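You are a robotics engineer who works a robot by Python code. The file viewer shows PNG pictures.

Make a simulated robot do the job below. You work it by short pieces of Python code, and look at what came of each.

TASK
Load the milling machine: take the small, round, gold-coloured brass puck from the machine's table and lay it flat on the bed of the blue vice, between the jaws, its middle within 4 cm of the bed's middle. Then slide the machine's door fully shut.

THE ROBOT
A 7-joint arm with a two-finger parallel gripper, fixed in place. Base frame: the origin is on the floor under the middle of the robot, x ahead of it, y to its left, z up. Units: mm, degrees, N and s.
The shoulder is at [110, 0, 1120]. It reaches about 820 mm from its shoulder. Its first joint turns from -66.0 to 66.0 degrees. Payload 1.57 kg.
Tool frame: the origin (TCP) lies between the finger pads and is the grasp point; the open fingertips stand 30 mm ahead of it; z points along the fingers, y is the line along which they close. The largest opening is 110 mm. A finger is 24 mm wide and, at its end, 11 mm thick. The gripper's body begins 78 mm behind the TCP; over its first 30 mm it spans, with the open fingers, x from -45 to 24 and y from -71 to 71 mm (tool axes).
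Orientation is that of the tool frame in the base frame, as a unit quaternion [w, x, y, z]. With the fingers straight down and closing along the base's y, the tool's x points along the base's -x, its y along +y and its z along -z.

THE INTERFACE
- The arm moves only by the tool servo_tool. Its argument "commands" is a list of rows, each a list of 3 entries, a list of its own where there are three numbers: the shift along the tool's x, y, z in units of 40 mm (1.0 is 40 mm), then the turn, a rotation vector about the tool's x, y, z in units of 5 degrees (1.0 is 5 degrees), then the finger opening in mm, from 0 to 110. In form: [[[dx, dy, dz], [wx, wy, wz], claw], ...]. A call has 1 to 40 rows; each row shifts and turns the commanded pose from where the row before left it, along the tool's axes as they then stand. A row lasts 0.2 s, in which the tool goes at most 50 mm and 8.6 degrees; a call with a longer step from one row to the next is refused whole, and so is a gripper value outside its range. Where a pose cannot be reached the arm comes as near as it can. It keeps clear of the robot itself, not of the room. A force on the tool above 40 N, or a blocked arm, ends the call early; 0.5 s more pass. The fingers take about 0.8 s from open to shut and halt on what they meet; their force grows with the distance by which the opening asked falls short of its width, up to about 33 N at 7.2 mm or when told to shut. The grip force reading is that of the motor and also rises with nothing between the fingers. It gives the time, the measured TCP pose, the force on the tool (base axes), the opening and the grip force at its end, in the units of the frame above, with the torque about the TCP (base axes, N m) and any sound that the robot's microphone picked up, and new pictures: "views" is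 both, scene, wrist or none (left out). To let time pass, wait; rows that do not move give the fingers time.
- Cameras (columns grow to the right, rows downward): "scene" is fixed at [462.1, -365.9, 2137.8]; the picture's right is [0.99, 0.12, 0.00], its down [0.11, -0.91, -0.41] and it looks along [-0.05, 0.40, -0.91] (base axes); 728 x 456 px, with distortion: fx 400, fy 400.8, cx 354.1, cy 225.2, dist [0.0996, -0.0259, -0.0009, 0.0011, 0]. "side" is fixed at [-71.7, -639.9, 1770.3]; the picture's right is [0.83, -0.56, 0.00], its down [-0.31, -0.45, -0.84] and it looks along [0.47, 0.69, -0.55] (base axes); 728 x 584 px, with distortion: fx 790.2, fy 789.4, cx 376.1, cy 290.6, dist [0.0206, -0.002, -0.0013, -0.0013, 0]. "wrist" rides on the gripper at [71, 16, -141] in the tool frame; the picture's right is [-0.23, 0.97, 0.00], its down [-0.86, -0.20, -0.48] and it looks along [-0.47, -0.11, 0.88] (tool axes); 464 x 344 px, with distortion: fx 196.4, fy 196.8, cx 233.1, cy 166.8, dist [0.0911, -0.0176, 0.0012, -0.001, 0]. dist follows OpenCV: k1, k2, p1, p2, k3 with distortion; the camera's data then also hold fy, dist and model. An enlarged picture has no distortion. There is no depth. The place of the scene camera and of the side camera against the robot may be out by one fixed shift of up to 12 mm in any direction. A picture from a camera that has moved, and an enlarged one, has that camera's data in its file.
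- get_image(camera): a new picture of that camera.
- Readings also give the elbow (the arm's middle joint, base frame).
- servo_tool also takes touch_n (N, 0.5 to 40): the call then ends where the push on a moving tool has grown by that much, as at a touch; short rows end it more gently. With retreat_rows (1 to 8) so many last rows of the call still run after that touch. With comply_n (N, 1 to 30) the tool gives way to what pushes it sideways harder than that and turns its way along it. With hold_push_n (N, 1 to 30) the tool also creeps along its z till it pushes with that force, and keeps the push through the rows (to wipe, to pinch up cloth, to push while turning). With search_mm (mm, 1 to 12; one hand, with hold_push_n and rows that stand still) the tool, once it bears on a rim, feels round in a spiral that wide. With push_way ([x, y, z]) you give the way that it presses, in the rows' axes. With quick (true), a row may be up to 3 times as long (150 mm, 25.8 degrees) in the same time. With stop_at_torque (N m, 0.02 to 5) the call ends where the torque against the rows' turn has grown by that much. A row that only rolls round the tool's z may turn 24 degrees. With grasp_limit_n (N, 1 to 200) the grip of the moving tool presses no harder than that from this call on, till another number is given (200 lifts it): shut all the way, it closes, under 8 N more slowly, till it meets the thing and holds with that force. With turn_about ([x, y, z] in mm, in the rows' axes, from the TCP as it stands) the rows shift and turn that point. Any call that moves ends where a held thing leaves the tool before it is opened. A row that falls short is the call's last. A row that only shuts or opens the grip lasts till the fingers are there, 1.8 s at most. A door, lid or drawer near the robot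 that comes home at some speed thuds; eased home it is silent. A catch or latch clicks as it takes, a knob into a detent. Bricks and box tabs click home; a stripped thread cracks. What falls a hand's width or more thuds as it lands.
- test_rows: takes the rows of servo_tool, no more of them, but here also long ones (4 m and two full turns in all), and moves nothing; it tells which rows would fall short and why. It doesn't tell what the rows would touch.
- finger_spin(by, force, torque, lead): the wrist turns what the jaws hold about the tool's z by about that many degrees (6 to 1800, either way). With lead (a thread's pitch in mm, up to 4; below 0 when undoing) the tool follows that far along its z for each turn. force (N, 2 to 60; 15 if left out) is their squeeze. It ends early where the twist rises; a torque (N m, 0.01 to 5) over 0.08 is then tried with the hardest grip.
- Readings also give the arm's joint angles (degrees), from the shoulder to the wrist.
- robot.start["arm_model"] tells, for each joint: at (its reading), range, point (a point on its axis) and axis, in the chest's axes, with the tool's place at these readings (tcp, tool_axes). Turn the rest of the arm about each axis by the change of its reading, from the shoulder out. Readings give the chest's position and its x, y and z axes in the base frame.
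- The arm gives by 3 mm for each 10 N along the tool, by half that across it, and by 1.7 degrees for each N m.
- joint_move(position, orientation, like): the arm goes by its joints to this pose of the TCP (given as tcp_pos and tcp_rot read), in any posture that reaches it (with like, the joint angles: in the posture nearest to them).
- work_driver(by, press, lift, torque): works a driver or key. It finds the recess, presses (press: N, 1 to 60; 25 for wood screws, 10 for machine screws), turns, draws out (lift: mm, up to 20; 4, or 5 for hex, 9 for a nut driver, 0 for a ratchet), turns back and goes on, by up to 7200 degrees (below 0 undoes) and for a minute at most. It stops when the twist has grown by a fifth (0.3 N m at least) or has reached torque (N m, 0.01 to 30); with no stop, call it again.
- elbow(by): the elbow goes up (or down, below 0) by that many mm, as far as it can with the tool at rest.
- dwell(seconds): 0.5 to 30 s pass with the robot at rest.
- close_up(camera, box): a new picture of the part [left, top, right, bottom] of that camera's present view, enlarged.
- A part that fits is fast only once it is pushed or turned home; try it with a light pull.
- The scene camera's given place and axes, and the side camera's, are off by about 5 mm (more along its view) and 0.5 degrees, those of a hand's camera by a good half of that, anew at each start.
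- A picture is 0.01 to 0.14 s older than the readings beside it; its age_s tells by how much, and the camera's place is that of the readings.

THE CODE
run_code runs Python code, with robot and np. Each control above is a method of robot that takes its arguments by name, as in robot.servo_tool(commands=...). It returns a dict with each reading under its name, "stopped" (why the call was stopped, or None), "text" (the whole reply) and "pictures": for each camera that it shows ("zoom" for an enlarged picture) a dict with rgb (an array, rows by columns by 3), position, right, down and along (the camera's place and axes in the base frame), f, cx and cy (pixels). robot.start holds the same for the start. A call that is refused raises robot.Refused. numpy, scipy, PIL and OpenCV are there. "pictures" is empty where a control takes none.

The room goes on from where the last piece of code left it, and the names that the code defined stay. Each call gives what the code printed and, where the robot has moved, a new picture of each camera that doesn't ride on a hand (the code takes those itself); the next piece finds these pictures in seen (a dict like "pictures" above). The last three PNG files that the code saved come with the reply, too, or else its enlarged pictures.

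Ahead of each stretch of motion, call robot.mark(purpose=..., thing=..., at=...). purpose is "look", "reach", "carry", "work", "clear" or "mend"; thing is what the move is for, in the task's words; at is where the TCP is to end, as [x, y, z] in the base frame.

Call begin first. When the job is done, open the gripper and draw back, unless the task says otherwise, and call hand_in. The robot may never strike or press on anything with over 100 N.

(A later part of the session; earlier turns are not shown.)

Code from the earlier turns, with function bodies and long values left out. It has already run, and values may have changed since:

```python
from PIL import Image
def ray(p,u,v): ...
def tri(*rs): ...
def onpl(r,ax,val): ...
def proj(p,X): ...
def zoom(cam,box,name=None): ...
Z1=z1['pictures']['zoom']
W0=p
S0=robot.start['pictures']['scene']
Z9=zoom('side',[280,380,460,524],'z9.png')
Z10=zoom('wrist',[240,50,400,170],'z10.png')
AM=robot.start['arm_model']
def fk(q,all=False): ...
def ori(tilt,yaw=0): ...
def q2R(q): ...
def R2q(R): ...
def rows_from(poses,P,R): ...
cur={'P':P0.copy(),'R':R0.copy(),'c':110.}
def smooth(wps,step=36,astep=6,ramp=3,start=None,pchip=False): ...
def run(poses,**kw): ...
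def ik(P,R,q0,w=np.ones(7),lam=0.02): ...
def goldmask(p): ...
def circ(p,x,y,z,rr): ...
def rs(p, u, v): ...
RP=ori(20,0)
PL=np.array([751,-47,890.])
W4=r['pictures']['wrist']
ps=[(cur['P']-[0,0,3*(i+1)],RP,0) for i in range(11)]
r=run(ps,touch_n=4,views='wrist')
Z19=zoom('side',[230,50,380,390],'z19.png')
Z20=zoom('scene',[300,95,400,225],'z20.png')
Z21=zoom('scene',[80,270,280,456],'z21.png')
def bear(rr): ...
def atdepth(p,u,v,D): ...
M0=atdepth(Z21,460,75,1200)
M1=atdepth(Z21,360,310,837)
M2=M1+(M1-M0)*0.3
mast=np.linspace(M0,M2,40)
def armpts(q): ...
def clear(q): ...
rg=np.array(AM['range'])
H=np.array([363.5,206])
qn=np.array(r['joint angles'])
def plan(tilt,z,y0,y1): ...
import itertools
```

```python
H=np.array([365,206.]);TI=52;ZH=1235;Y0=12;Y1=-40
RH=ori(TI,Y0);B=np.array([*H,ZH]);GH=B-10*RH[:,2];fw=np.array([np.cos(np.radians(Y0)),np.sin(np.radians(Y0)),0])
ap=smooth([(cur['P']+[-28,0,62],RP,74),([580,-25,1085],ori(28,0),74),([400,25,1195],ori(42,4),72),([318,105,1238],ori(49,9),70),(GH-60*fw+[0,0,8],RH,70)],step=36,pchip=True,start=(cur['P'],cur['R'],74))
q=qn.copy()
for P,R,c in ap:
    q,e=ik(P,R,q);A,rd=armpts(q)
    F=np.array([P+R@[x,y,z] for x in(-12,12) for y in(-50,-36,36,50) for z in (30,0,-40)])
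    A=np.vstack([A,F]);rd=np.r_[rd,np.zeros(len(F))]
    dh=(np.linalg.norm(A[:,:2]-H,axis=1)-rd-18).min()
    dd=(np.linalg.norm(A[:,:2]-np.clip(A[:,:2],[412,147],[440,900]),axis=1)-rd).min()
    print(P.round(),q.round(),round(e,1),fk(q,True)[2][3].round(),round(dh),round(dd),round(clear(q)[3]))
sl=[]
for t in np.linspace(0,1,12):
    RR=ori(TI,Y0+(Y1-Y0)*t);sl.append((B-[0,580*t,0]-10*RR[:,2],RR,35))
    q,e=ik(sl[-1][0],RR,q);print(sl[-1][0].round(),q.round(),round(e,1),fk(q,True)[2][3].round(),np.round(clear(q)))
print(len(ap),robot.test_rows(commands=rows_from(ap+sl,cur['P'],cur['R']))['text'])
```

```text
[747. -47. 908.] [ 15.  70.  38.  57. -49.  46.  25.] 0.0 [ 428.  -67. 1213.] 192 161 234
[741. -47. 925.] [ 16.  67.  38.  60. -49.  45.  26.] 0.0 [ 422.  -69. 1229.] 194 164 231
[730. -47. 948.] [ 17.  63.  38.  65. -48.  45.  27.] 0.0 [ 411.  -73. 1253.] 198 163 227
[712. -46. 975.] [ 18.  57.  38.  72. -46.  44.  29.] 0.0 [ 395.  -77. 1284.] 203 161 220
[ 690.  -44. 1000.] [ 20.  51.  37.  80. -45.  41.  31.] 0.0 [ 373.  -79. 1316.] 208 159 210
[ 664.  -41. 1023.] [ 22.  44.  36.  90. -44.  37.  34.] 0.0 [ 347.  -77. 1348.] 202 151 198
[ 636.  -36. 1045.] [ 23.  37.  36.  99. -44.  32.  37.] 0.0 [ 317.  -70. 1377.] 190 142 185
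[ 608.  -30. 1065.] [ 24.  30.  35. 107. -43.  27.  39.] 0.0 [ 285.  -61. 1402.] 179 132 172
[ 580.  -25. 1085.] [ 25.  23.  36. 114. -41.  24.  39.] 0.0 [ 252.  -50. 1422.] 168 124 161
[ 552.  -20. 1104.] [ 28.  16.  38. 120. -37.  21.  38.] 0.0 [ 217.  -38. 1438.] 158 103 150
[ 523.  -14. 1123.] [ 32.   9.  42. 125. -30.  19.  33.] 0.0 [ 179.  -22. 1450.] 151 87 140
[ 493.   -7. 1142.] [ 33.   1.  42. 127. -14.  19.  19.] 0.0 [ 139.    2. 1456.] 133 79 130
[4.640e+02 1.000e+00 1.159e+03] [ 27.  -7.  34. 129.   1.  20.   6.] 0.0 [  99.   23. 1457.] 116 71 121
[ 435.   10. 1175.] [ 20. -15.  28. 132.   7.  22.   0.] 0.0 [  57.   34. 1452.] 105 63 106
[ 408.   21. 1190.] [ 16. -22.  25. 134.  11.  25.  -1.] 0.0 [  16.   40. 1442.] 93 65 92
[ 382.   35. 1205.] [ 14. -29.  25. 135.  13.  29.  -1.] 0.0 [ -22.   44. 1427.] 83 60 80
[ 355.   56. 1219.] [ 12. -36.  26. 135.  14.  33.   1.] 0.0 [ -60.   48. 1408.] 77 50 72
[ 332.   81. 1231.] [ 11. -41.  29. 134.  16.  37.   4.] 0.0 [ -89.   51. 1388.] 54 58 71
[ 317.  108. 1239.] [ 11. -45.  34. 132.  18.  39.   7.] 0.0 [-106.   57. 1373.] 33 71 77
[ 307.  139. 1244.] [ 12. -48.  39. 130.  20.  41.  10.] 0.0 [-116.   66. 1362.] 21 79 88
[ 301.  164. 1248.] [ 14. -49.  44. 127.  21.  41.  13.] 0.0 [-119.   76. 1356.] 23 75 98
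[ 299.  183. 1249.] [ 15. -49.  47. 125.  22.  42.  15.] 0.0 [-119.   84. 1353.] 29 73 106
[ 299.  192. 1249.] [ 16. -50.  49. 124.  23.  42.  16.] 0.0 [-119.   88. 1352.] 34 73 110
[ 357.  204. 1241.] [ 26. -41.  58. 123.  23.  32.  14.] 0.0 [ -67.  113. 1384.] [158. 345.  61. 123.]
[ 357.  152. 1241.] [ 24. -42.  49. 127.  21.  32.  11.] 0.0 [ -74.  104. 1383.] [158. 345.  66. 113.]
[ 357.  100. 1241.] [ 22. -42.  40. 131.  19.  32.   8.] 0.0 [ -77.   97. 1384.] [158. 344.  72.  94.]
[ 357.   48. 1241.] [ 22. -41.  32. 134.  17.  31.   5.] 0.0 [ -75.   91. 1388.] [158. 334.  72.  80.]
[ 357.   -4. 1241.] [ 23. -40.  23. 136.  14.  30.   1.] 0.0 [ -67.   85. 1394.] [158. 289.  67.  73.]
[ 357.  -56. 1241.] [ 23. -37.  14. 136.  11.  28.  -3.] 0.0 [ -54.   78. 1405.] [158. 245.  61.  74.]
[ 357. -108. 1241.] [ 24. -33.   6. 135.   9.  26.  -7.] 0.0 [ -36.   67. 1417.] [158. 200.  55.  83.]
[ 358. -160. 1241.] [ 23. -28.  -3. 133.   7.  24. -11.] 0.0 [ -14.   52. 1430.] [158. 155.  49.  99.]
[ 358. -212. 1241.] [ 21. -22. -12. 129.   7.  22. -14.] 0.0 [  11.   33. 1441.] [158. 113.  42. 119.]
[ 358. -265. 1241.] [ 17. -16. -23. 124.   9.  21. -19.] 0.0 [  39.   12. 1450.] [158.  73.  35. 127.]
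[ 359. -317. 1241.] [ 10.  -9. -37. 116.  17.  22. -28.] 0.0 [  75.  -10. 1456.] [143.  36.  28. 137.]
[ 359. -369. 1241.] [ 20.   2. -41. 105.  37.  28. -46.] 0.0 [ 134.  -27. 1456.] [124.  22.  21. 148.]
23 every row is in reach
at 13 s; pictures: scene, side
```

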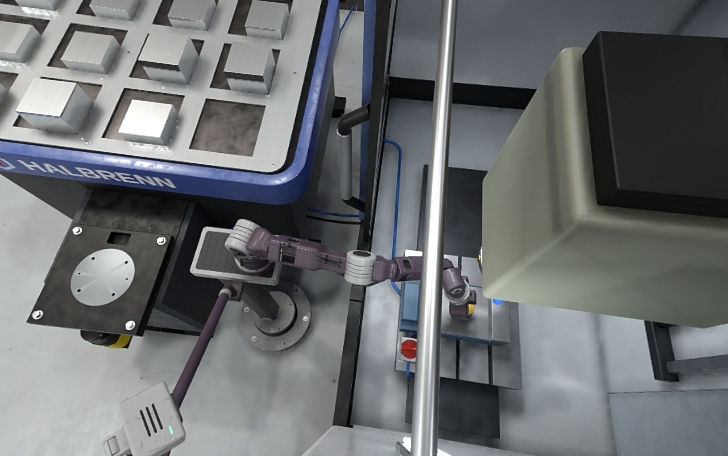

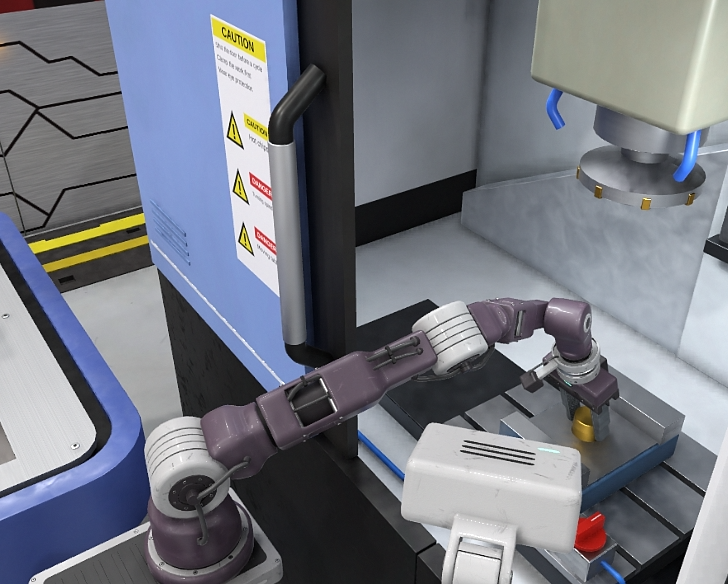

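```python
up=cur['P']+[-26,0,66]
robot.mark(purpose='clear',thing='brass puck',at=up.round(1).tolist())
ps=[(cur['P'].copy(),cur['R'],74)]+smooth([(up,RP,74)],step=26,ramp=1,start=(cur['P'],cur['R'],74))
r=run(ps)
assert not r['stopped']
ap=smooth([([580,-25,1085],ori(28,0),74),([400,25,1195],ori(42,4),74),([315,105,1238],ori(49,9),74),(GH-62*fw+[0,0,8],RH,70)],step=38,pchip=True)
robot.mark(purpose='reach',thing="machine's door handle",at=GH.round(1).tolist())
r=run(ap,views='wrist')
W5=r['pictures']['wrist'];Image.fromarray(W5['rgb']).resize((928,688),Image.LANCZOS).save('w5.png')
Z22=zoom('side',[470,320,710,512],'z22.png')
Z23=zoom('scene',[270,95,400,225],'z23.png')
```

```text
time: 14.9
tcp_pos: [724.3, -46.9, 967.9]
tcp_rot: [0.176, 0.003, 0.984, -0.001]
wrist_force: [-0.4, 0.0, 0.1]
moment: [-0.06, -0.01, 0.02]
width: 73.9
finger_force: 0.0
joint angles: [17.0, 60.1, 37.2, 66.6, -45.7, 45.7, 27.3]
elbow: [402.3, -73.4, 1270.4]
joints allow a turn about the tool's z of: [180.0, -210.0]
chest position: [110.0, 0.3, 1120.1]
chest axes: [[1.0, 0.0, 0.0], [0.0, 1.0, 0.0], [0.0, 0.0, 1.0]]
cmd [724.1 -46.8 965.8] ang err [-0.05 -0.28 -0.36]
time: 19.4
tcp_pos: [297.5, 193.5, 1248.8]
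tcp_rot: [0.437, -0.092, 0.894, 0.043]
wrist_force: [-0.6, 0.0, 0.7]
moment: [-0.01, 0.01, 0.0]
width: 70.4
finger_force: 0.0
joint angles: [22.2, -53.1, 47.6, 122.2, 30.6, 46.1, 7.3]
elbow: [-120.9, 116.5, 1333.4]
joints allow a turn about the tool's z of: [200.0, -270.0]
chest position: [110.0, 0.3, 1120.1]
chest axes: [[1.0, 0.0, 0.0], [0.0, 1.0, 0.0], [0.0, 0.0, 1.0]]
cmd [ 296.6  191.5 1249.2] ang err [-0.18 -0.12 -0.35]
z22.png (581, 728, 3) 2391.5
z23.png (453, 728, 3) 1412.6
at 19 s; pictures: scene, side, w5.png, z22.png, z23.png
```

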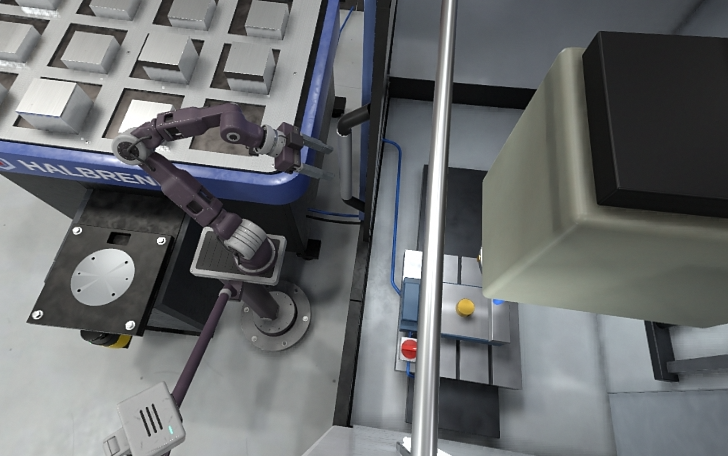

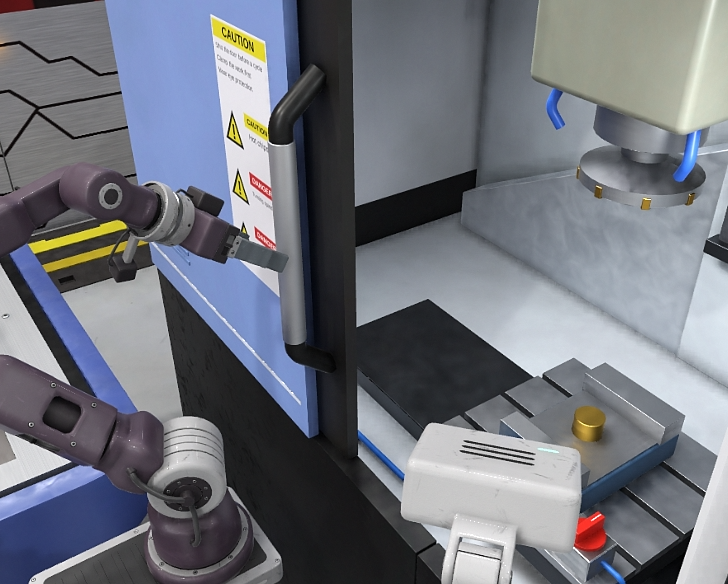

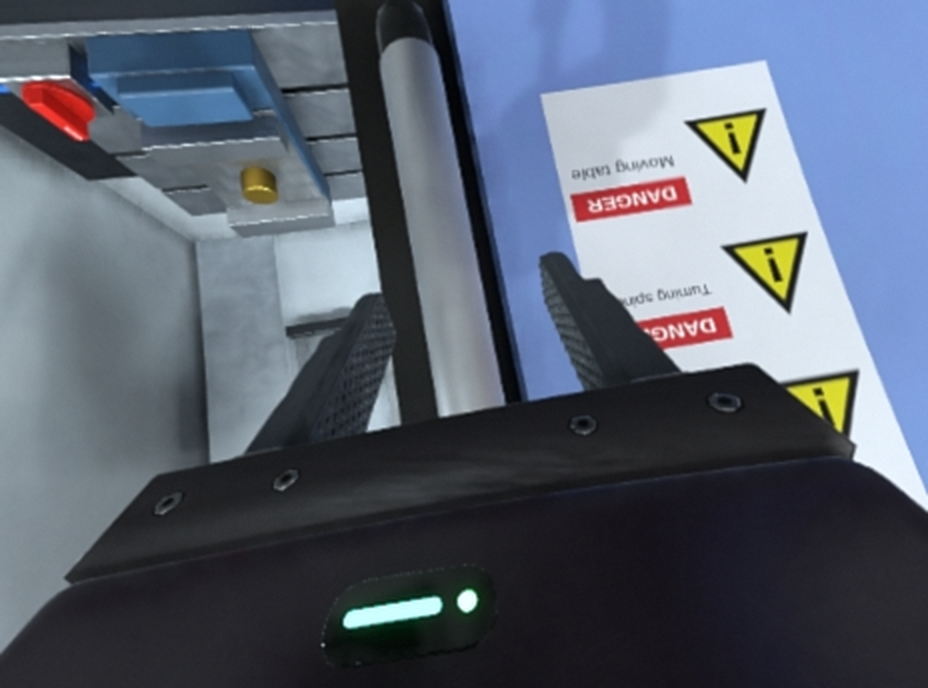

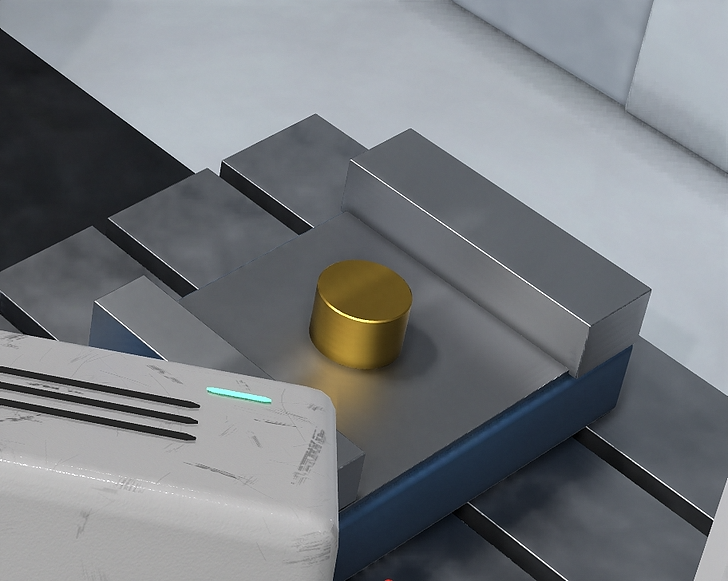

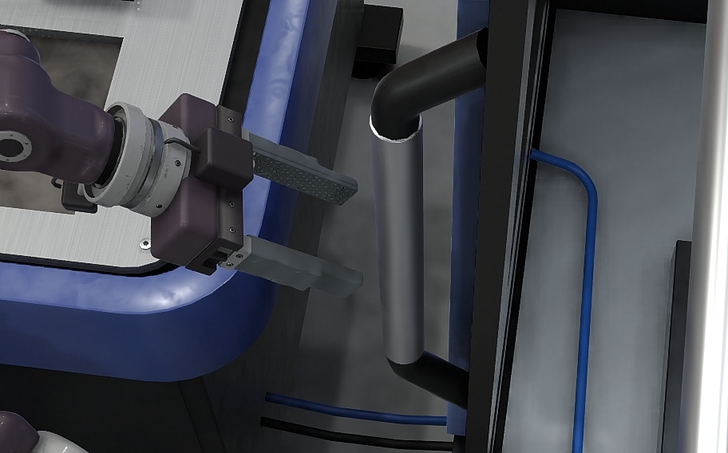

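```python
J=np.array([onpl(rs(Z22,*a),2,899) for a in [(143,276),(364,452),(351,159),(590,324)]]);print(J.mean(0),onpl(rs(Z22,364,290),2,899))
bl=[bear(ray(W5,u/2-.25,v/2-.25)) for u,v in [(380,58),(440,415)]];br=[bear(ray(W5,u/2-.25,v/2-.25)) for u,v in [(436,50),(504,403)]]
print(bl,br,W5['position'])
def r2(o,b): return np.array([o[0],o[1],0.]),np.array([np.cos(np.radians(b)),np.sin(np.radians(b)),0])
X,_=tri(r2(W5['position'],np.mean(bl+br)),r2(W0['position'],52.75));print(X,2*np.linalg.norm(X[:2]-W5['position'][:2])*np.sin(np.radians(np.mean(br)-np.mean(bl))/2))
print('label corner',tri(ray(W5,766/2,61/2),rs(Z19,247,355)))
for x in (395,402): print('panel edge',onpl(ray(W5,524/2,398/2),0,x),onpl(ray(W5,450/2,20/2),0,x),onpl(rs(Z9,118,235),0,x))
print('door edge',onpl(ray(W5,400/2,423/2),0,440),onpl(rs(Z9,315,302),0,440),onpl(rs(Z9,275,322),2,onpl(rs(Z9,315,302),0,440)[2]))
```

```text
[749.875 -52.65  899.   ] [755.7 -49.9 899. ]
[np.float64(-0.6014899065184054), np.float64(-0.5223221531317854)] [np.float64(8.546747314643609), np.float64(8.744985398040283)] [ 142.6  178.7 1279.6]
[353.5 193.6   0. ] 33.94081314020774
label corner (array([ 392.7,  453.1, 1071.3]), [1.3, 1.3])
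panel edge [ 395.   231.  1282.5] [ 395.   231.1 1004.5] [395.  234.8 819.6]
panel edge [ 402.   232.5 1282.6] [402.  232.6 996.8] [402.  247.9 805.3]
door edge [ 440.   146.9 1284.5] [440.  152.1 823.4] [420.4 151.9 823.4]
at 19 s; pictures: none, as the robot has not moved
```

```python
H=np.array([356.5,194.]);B=np.array([*H,ZH]);RH=ori(TI,9);GH=B-8*RH[:,2]
robot.mark(purpose='reach',thing="machine's door handle",at=GH.round(1).tolist())
ps=smooth([(GH,RH,66)],step=20,ramp=2)+[(GH,RH,30.5)]
r=run(ps,views='wrist')
W6=r['pictures']['wrist'];Image.fromarray(W6['rgb']).resize((928,688),Image.LANCZOS).save('w6.png')
Z24=zoom('side',[200,170,380,320],'z24.png')
Z25=zoom('scene',[290,115,390,205],'z25.png')
```

```text
time: 21.7
tcp_pos: [351.4, 192.6, 1241.1]
tcp_rot: [0.438, -0.071, 0.896, 0.034]
wrist_force: [0.4, -0.8, 0.5]
moment: [-0.02, 0.02, 0.01]
width: 34.7
finger_force: 17.1
joint angles: [31.4, -46.6, 55.0, 121.7, 31.5, 37.7, 6.3]
elbow: [-76.0, 142.1, 1362.8]
joints allow a turn about the tool's z of: [200.0, -270.0]
chest position: [110.0, 0.3, 1120.1]
chest axes: [[1.0, 0.0, 0.0], [0.0, 1.0, 0.0], [0.0, 0.0, 1.0]]
cmd [ 350.3  193.  1239.9] ang err [-0.06 -0.11  0.03]
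z24.png (581, 728, 3) 3061.3
z25.png (453, 728, 3) 2038.5
at 22 s; pictures: scene, side, w6.png, z24.png, z25.png
```

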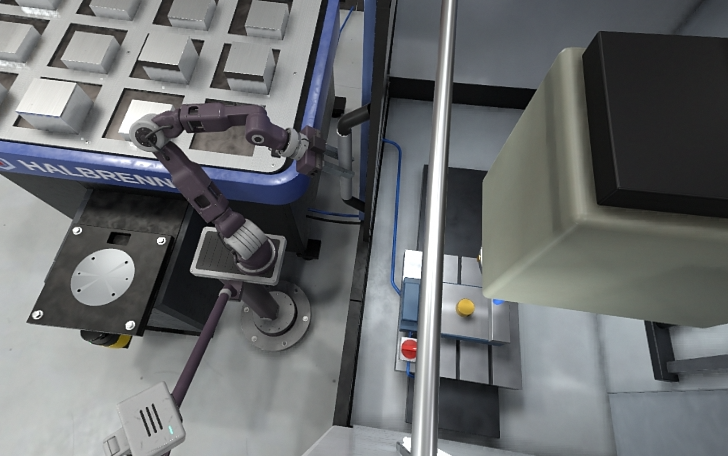

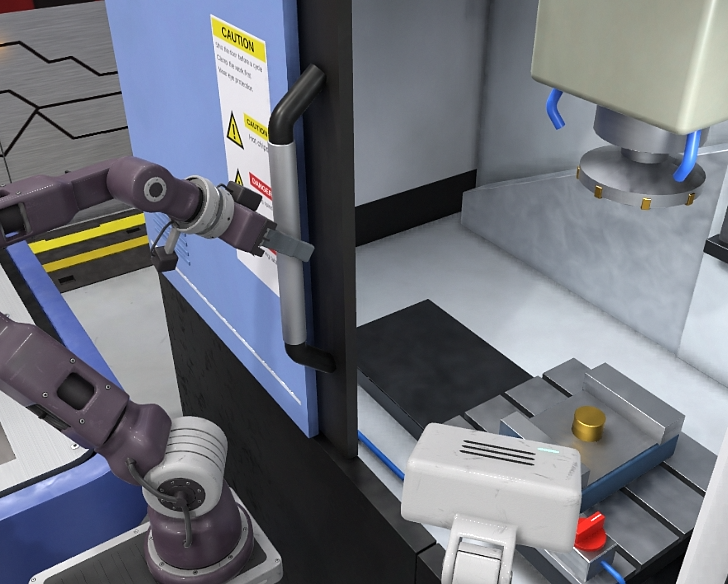

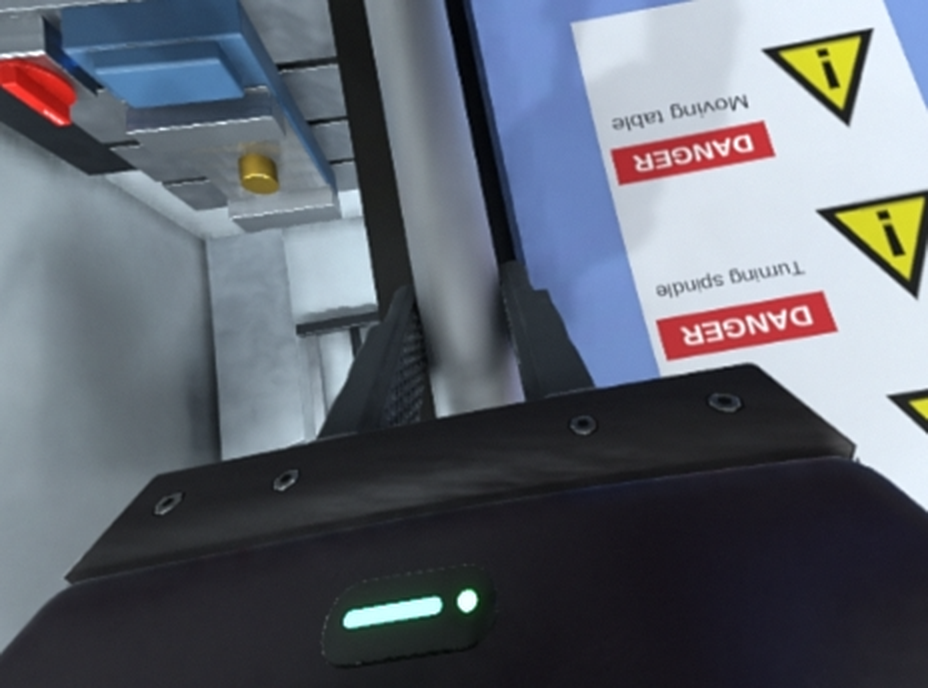

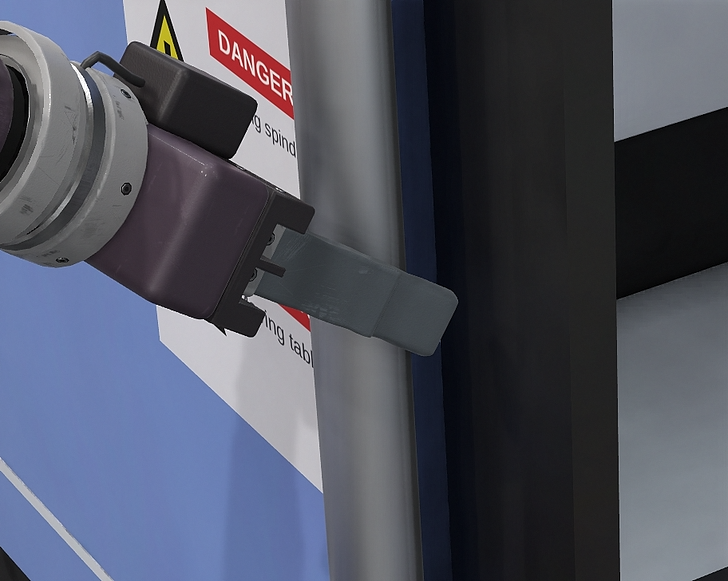

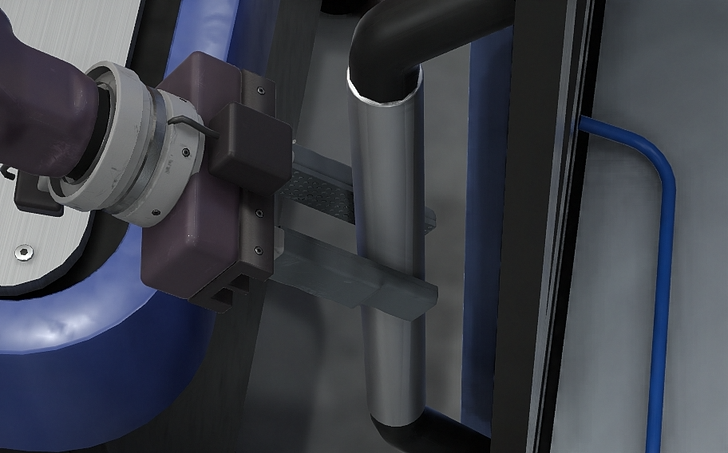

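```python
BAR=np.array([358.5,194.3,ZH]);off=RH.T@(cur['P']-BAR)
def dpose(s,c=30.5):
    RR=ori(TI,9+(-41-9)*min(1,s/520));return (BAR-[0,s,0]+RR@off,RR,c)
n=32;v=np.array([min(1,(i+1)/7,(n-i)/5) for i in range(n)]);ss=np.cumsum(v)/v.sum()*520
ps=[dpose(s) for s in ss]
q=np.array(r['joint angles'])
for P,R,c in ps+[dpose(550),dpose(580)]:
    q,e=ik(P,R,q)
    if P[1]<-280: print(P.round(),q.round(),np.round(clear(q)))
t=robot.test_rows(commands=rows_from(ps+[dpose(590)],cur['P'],cur['R']))['text'];print(t,np.diff(ss).max())
assert 'every row' in t
robot.mark(purpose='work',thing="machine's door",at=dpose(572)[0].round(1).tolist())
r=run(ps,views='wrist')
W7=r['pictures']['wrist'];Image.fromarray(W7['rgb']).resize((928,688),Image.LANCZOS).save('w7.png')
Z26=zoom('scene',[110,280,400,456],'z26.png')
```

```text
[ 352. -282. 1240.] [ 35. -13.  -9. 123.  13.  19. -19.] [157.  62.  32. 127.]
[ 352. -297. 1240.] [ 35. -11. -11. 121.  14.  19. -20.] [150.  53.  30. 130.]
[ 352. -309. 1240.] [ 35. -10. -13. 119.  15.  19. -21.] [145.  45.  28. 132.]
[ 352. -316. 1240.] [ 35.  -8. -14. 118.  15.  19. -21.] [142.  40.  27. 134.]
[ 352. -320. 1240.] [ 35.  -8. -14. 118.  16.  19. -21.] [141.  37.  27. 135.]
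[ 352. -350. 1240.] [ 35.  -3. -20. 111.  28.  24. -36.] [127.  18.  27. 141.]
[ 352. -380. 1240.] [ 40.   3. -22. 104.  38.  29. -47.] [115.  15.  27. 149.]
every row is in reach 19.259259259259295
time: 28.5
tcp_pos: [353.7, -315.4, 1241.7]
tcp_rot: [0.41, 0.313, 0.843, -0.153]
wrist_force: [4.1, 9.4, 0.7]
moment: [-0.1, 0.01, 0.1]
width: 35.1
finger_force: 17.8
joint angles: [33.9, -8.5, -14.1, 118.3, 13.4, 19.0, -18.8]
elbow: [85.8, 8.3, 1458.5]
joints allow a turn about the tool's z of: [200.0, -230.0]
chest position: [110.1, 0.6, 1120.1]
chest axes: [[1.0, 0.0, -0.0001], [0.0, 1.0, -0.0003], [0.0001, 0.0003, 1.0]]
cmd [ 352.2 -320.2 1239.9] ang err [0.01 0.12 0.22]
z26.png (453, 728, 3) 1030.8
at 29 s; pictures: scene, side, w7.png, z26.png
```

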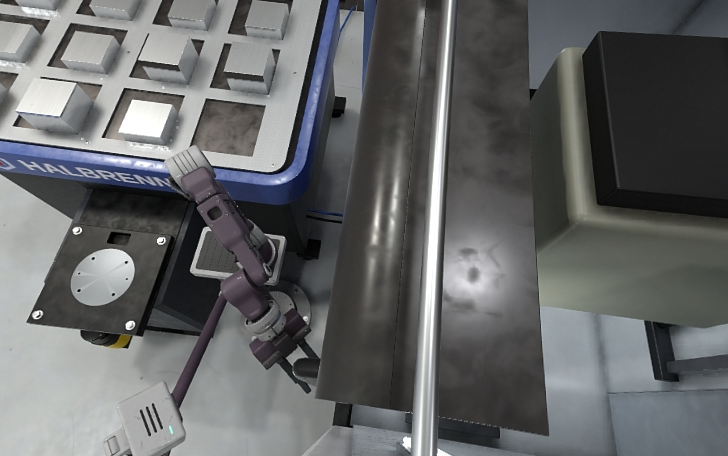

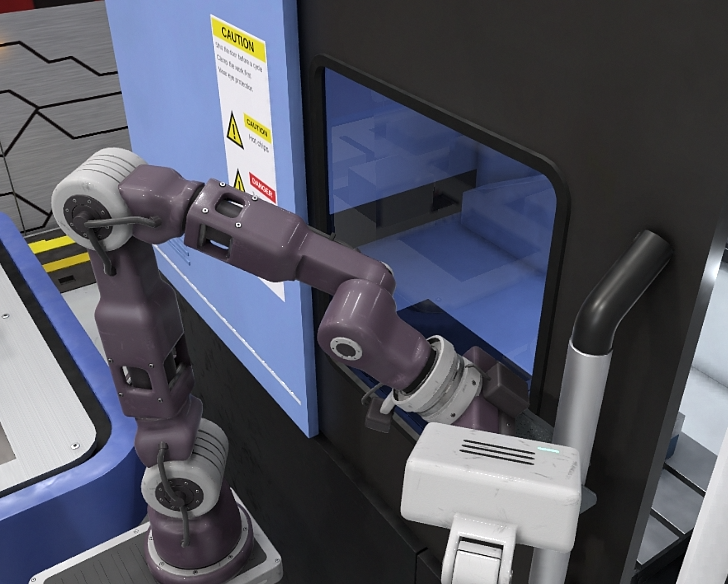

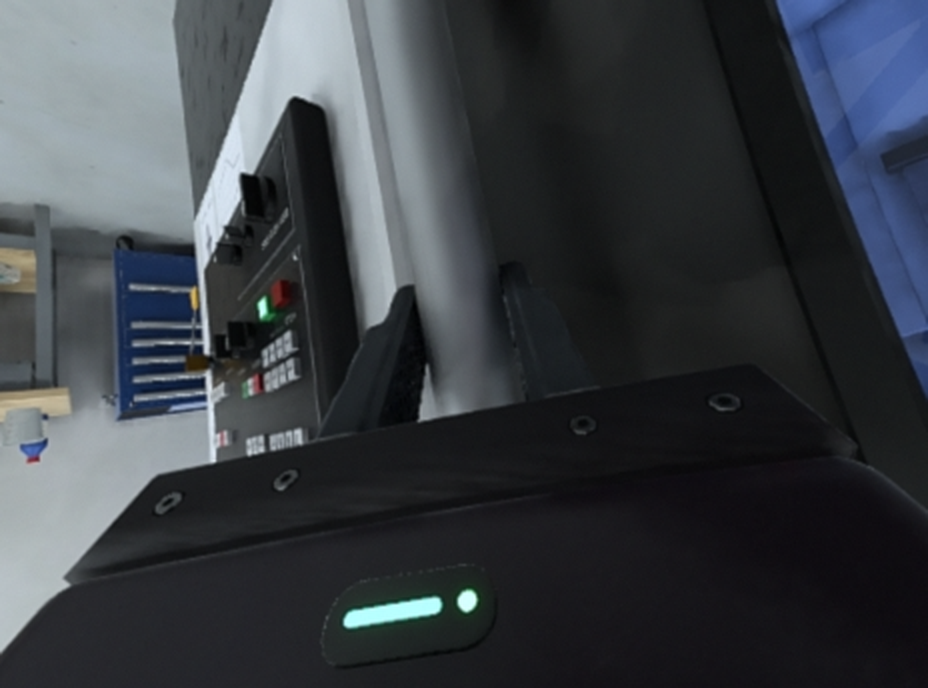

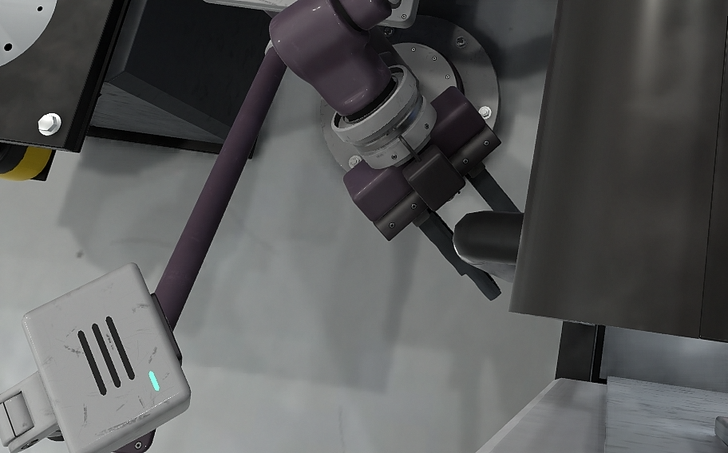

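```python
ss=520+np.cumsum([5]*9+[3]*15)
ps=[dpose(s) for s in ss]
robot.mark(purpose='work',thing="machine's door",at=dpose(575)[0].round(1).tolist())
r=run(ps,touch_n=14,views='wrist')
W8=r['pictures']['wrist'];Image.fromarray(W8['rgb']).resize((928,688),Image.LANCZOS).save('w8.png')
Z27=zoom('scene',[250,330,450,456],'z27.png')
Z28=zoom('side',[480,300,728,584],'z28.png')
```

```text
time: 31.9
tcp_pos: [354.2, -371.6, 1241.2]
tcp_rot: [0.41, 0.316, 0.842, -0.154]
wrist_force: [3.8, 0.9, 1.6]
moment: [-0.05, 0.07, 0.01]
width: 35.0
finger_force: 17.1
joint angles: [31.0, 1.2, -28.9, 105.6, 34.5, 27.0, -42.8]
elbow: [130.5, -28.6, 1456.8]
joints allow a turn about the tool's z of: [210.0, -130.0]
chest position: [110.1, 0.3, 1120.1]
chest axes: [[1.0, 0.0, -0.0001], [0.0, 1.0, 0.0], [0.0001, 0.0, 1.0]]
heard: click
stopped in row 15: the force on the tool changed by as much as was asked; the commanded pose now lies on the row's line, as far along as the tool got
cmd [ 354.2 -371.6 1241.2] ang err [0. 0. 0.]
z27.png (453, 728, 3) 1473.3
z28.png (581, 728, 3) 1617.2
at 32 s; pictures: scene, side, w8.png, z27.png, z28.png
```

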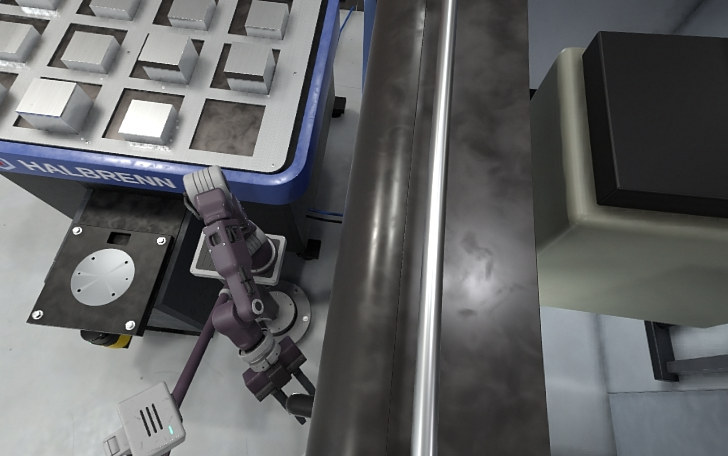

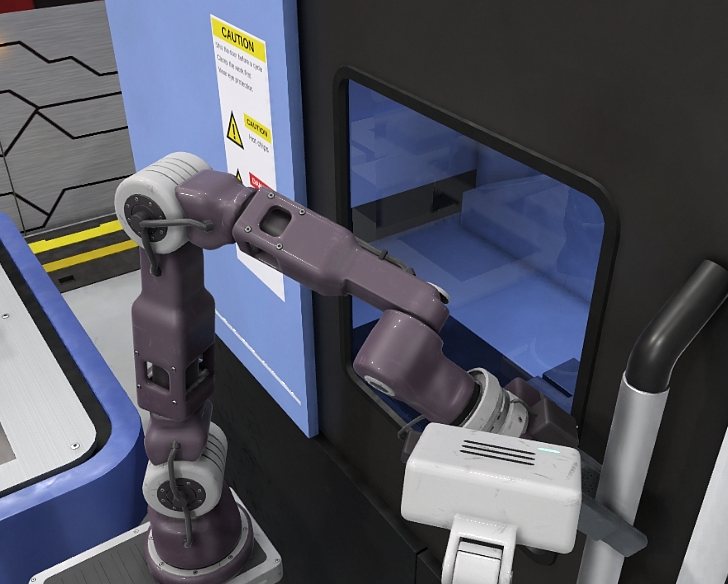

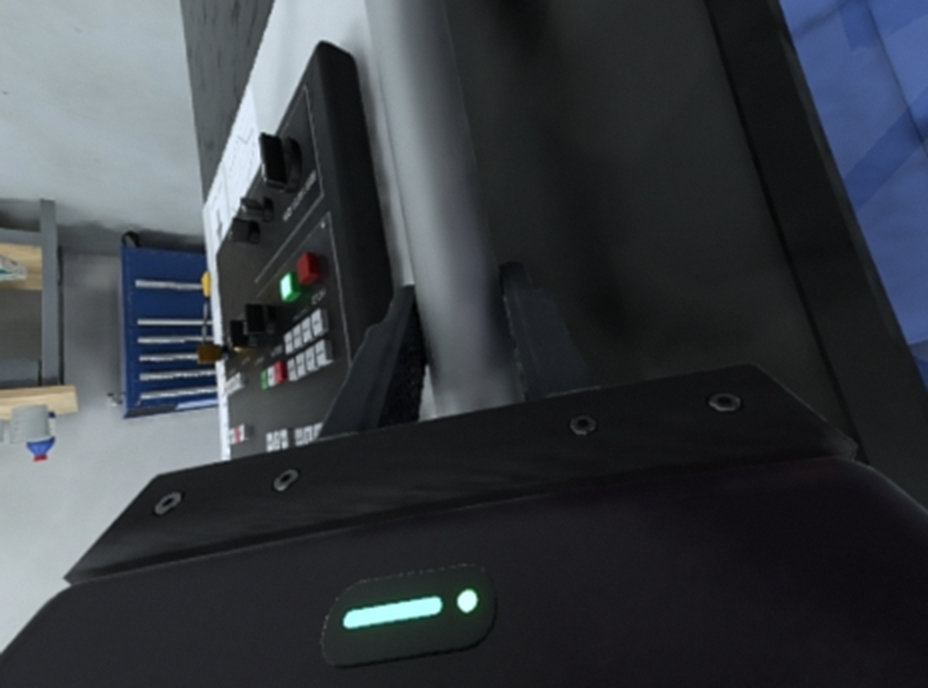

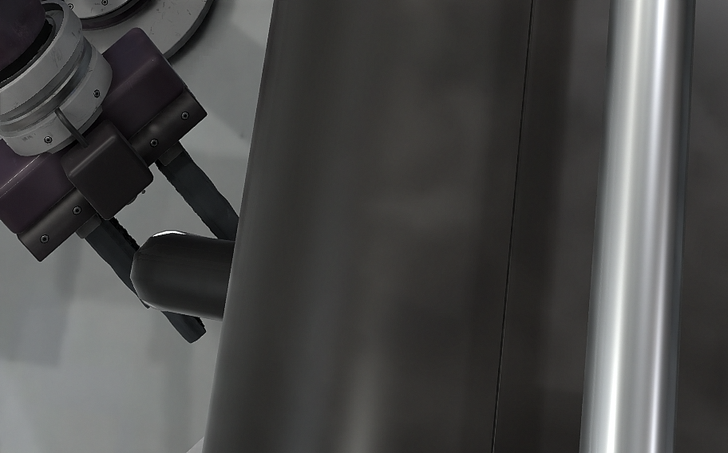

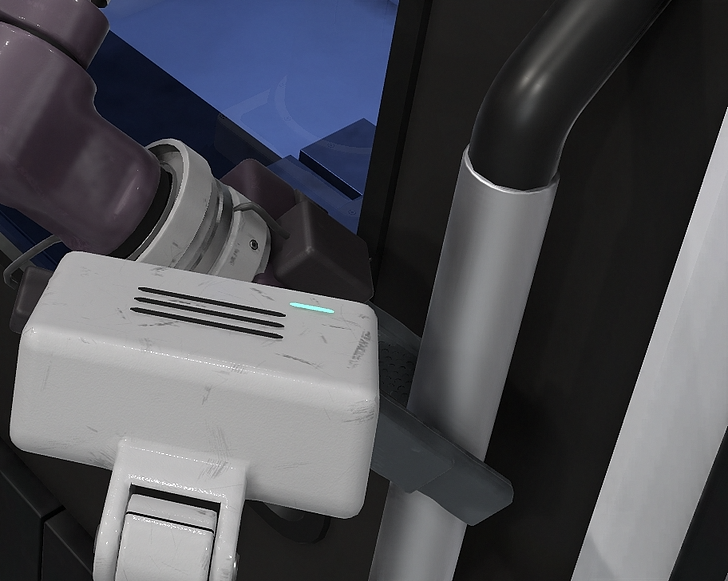

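```python
Rc=cur['R'];fw=Rc[:,2].copy();fw[2]=0;fw/=np.linalg.norm(fw)
end=cur['P']-100*fw+[0,0,30]
ps=[(cur['P'].copy(),Rc,58)]+smooth([(cur['P']-55*fw+[0,0,16],Rc,60),(end,Rc,90)],step=26,ramp=2,start=(cur['P'],Rc,58))
q=np.array(r['joint angles'])
for P,R,c in ps:
    q,e=ik(P,R,q);print(P.round(),round(c),np.round(clear(q)))
t=robot.test_rows(commands=rows_from(ps,cur['P'],cur['R']))['text'];assert 'every row' in t
robot.mark(purpose='clear',thing="machine's door",at=end.round(1).tolist())
r=run(ps,views='wrist')
W9=r['pictures']['wrist'];Image.fromarray(W9['rgb']).resize((928,688),Image.LANCZOS).save('w9.png')
Z29=zoom('side',[480,300,728,584],'z29.png')
```

```text
[ 354. -372. 1241.] 58 [120.  17.  25. 148.]
[ 349. -367. 1243.] 58 [117.  12.  30. 147.]
[ 339. -358. 1247.] 59 [113.   3.  40. 144.]
[ 324. -345. 1253.] 59 [109.   3.  55. 142.]
[ 309. -332. 1259.] 63 [107.  -0.  70. 139.]
[ 294. -319. 1265.] 77 [108.   9.  85. 137.]
[ 284. -310. 1269.] 86 [111.  18.  95. 136.]
[ 279. -306. 1271.] 90 [112.  22. 100. 136.]
time: 34.8
tcp_pos: [277.0, -306.5, 1270.7]
tcp_rot: [0.412, 0.316, 0.84, -0.153]
wrist_force: [0.2, 0.3, 0.3]
moment: [-0.01, -0.01, 0.0]
width: 89.6
finger_force: 0.1
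joint angles: [37.6, -18.6, -20.4, 117.0, 16.2, 31.4, -28.6]
elbow: [37.2, 41.4, 1444.9]
joints allow a turn about the tool's z of: [220.0, -220.0]
chest position: [110.0, 0.3, 1120.1]
chest axes: [[1.0, 0.0, 0.0], [0.0, 1.0, 0.0], [0.0, 0.0, 1.0]]
cmd [ 278.9 -305.8 1271.2] ang err [-0.01 -0.32  0.01]
z29.png (581, 728, 3) 1617.2
at 35 s; pictures: scene, side, w9.png, z29.png
```

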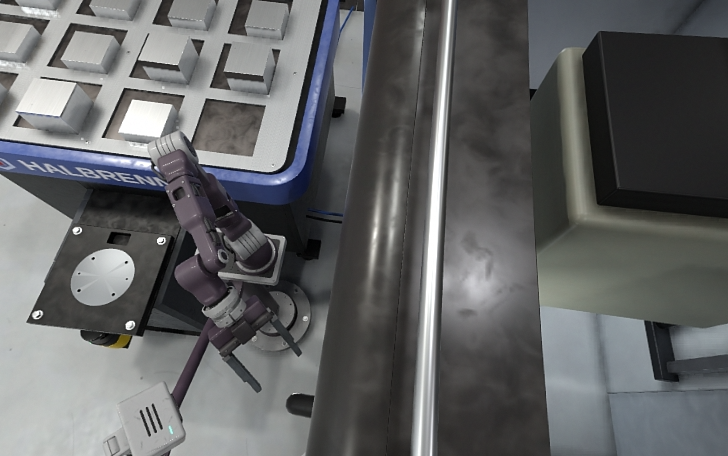

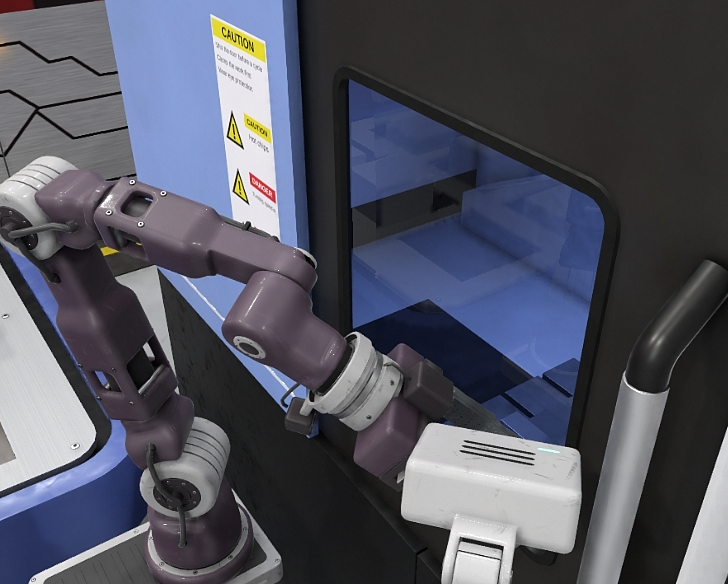

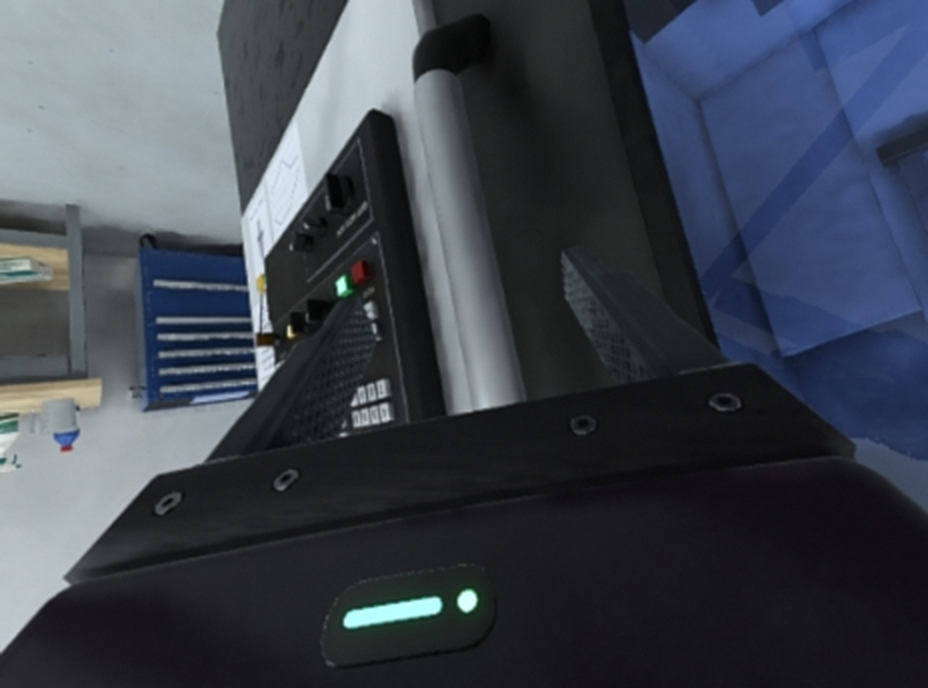

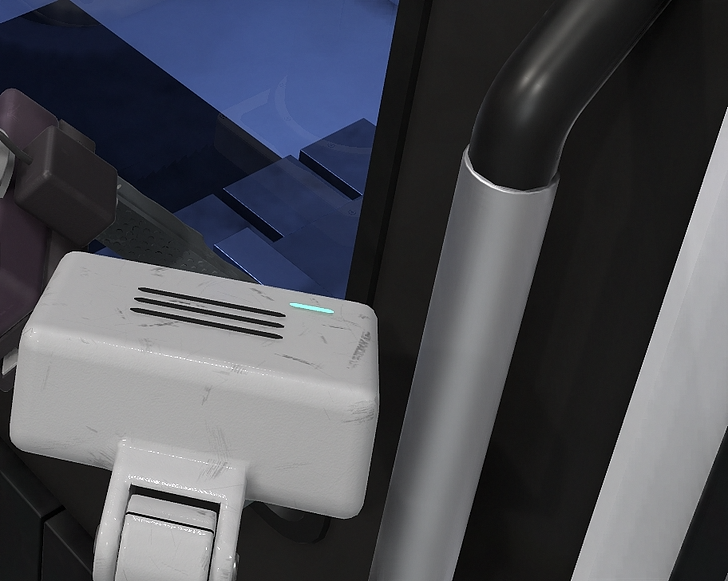

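Request:
hand_in()

```text
Handed in.
```

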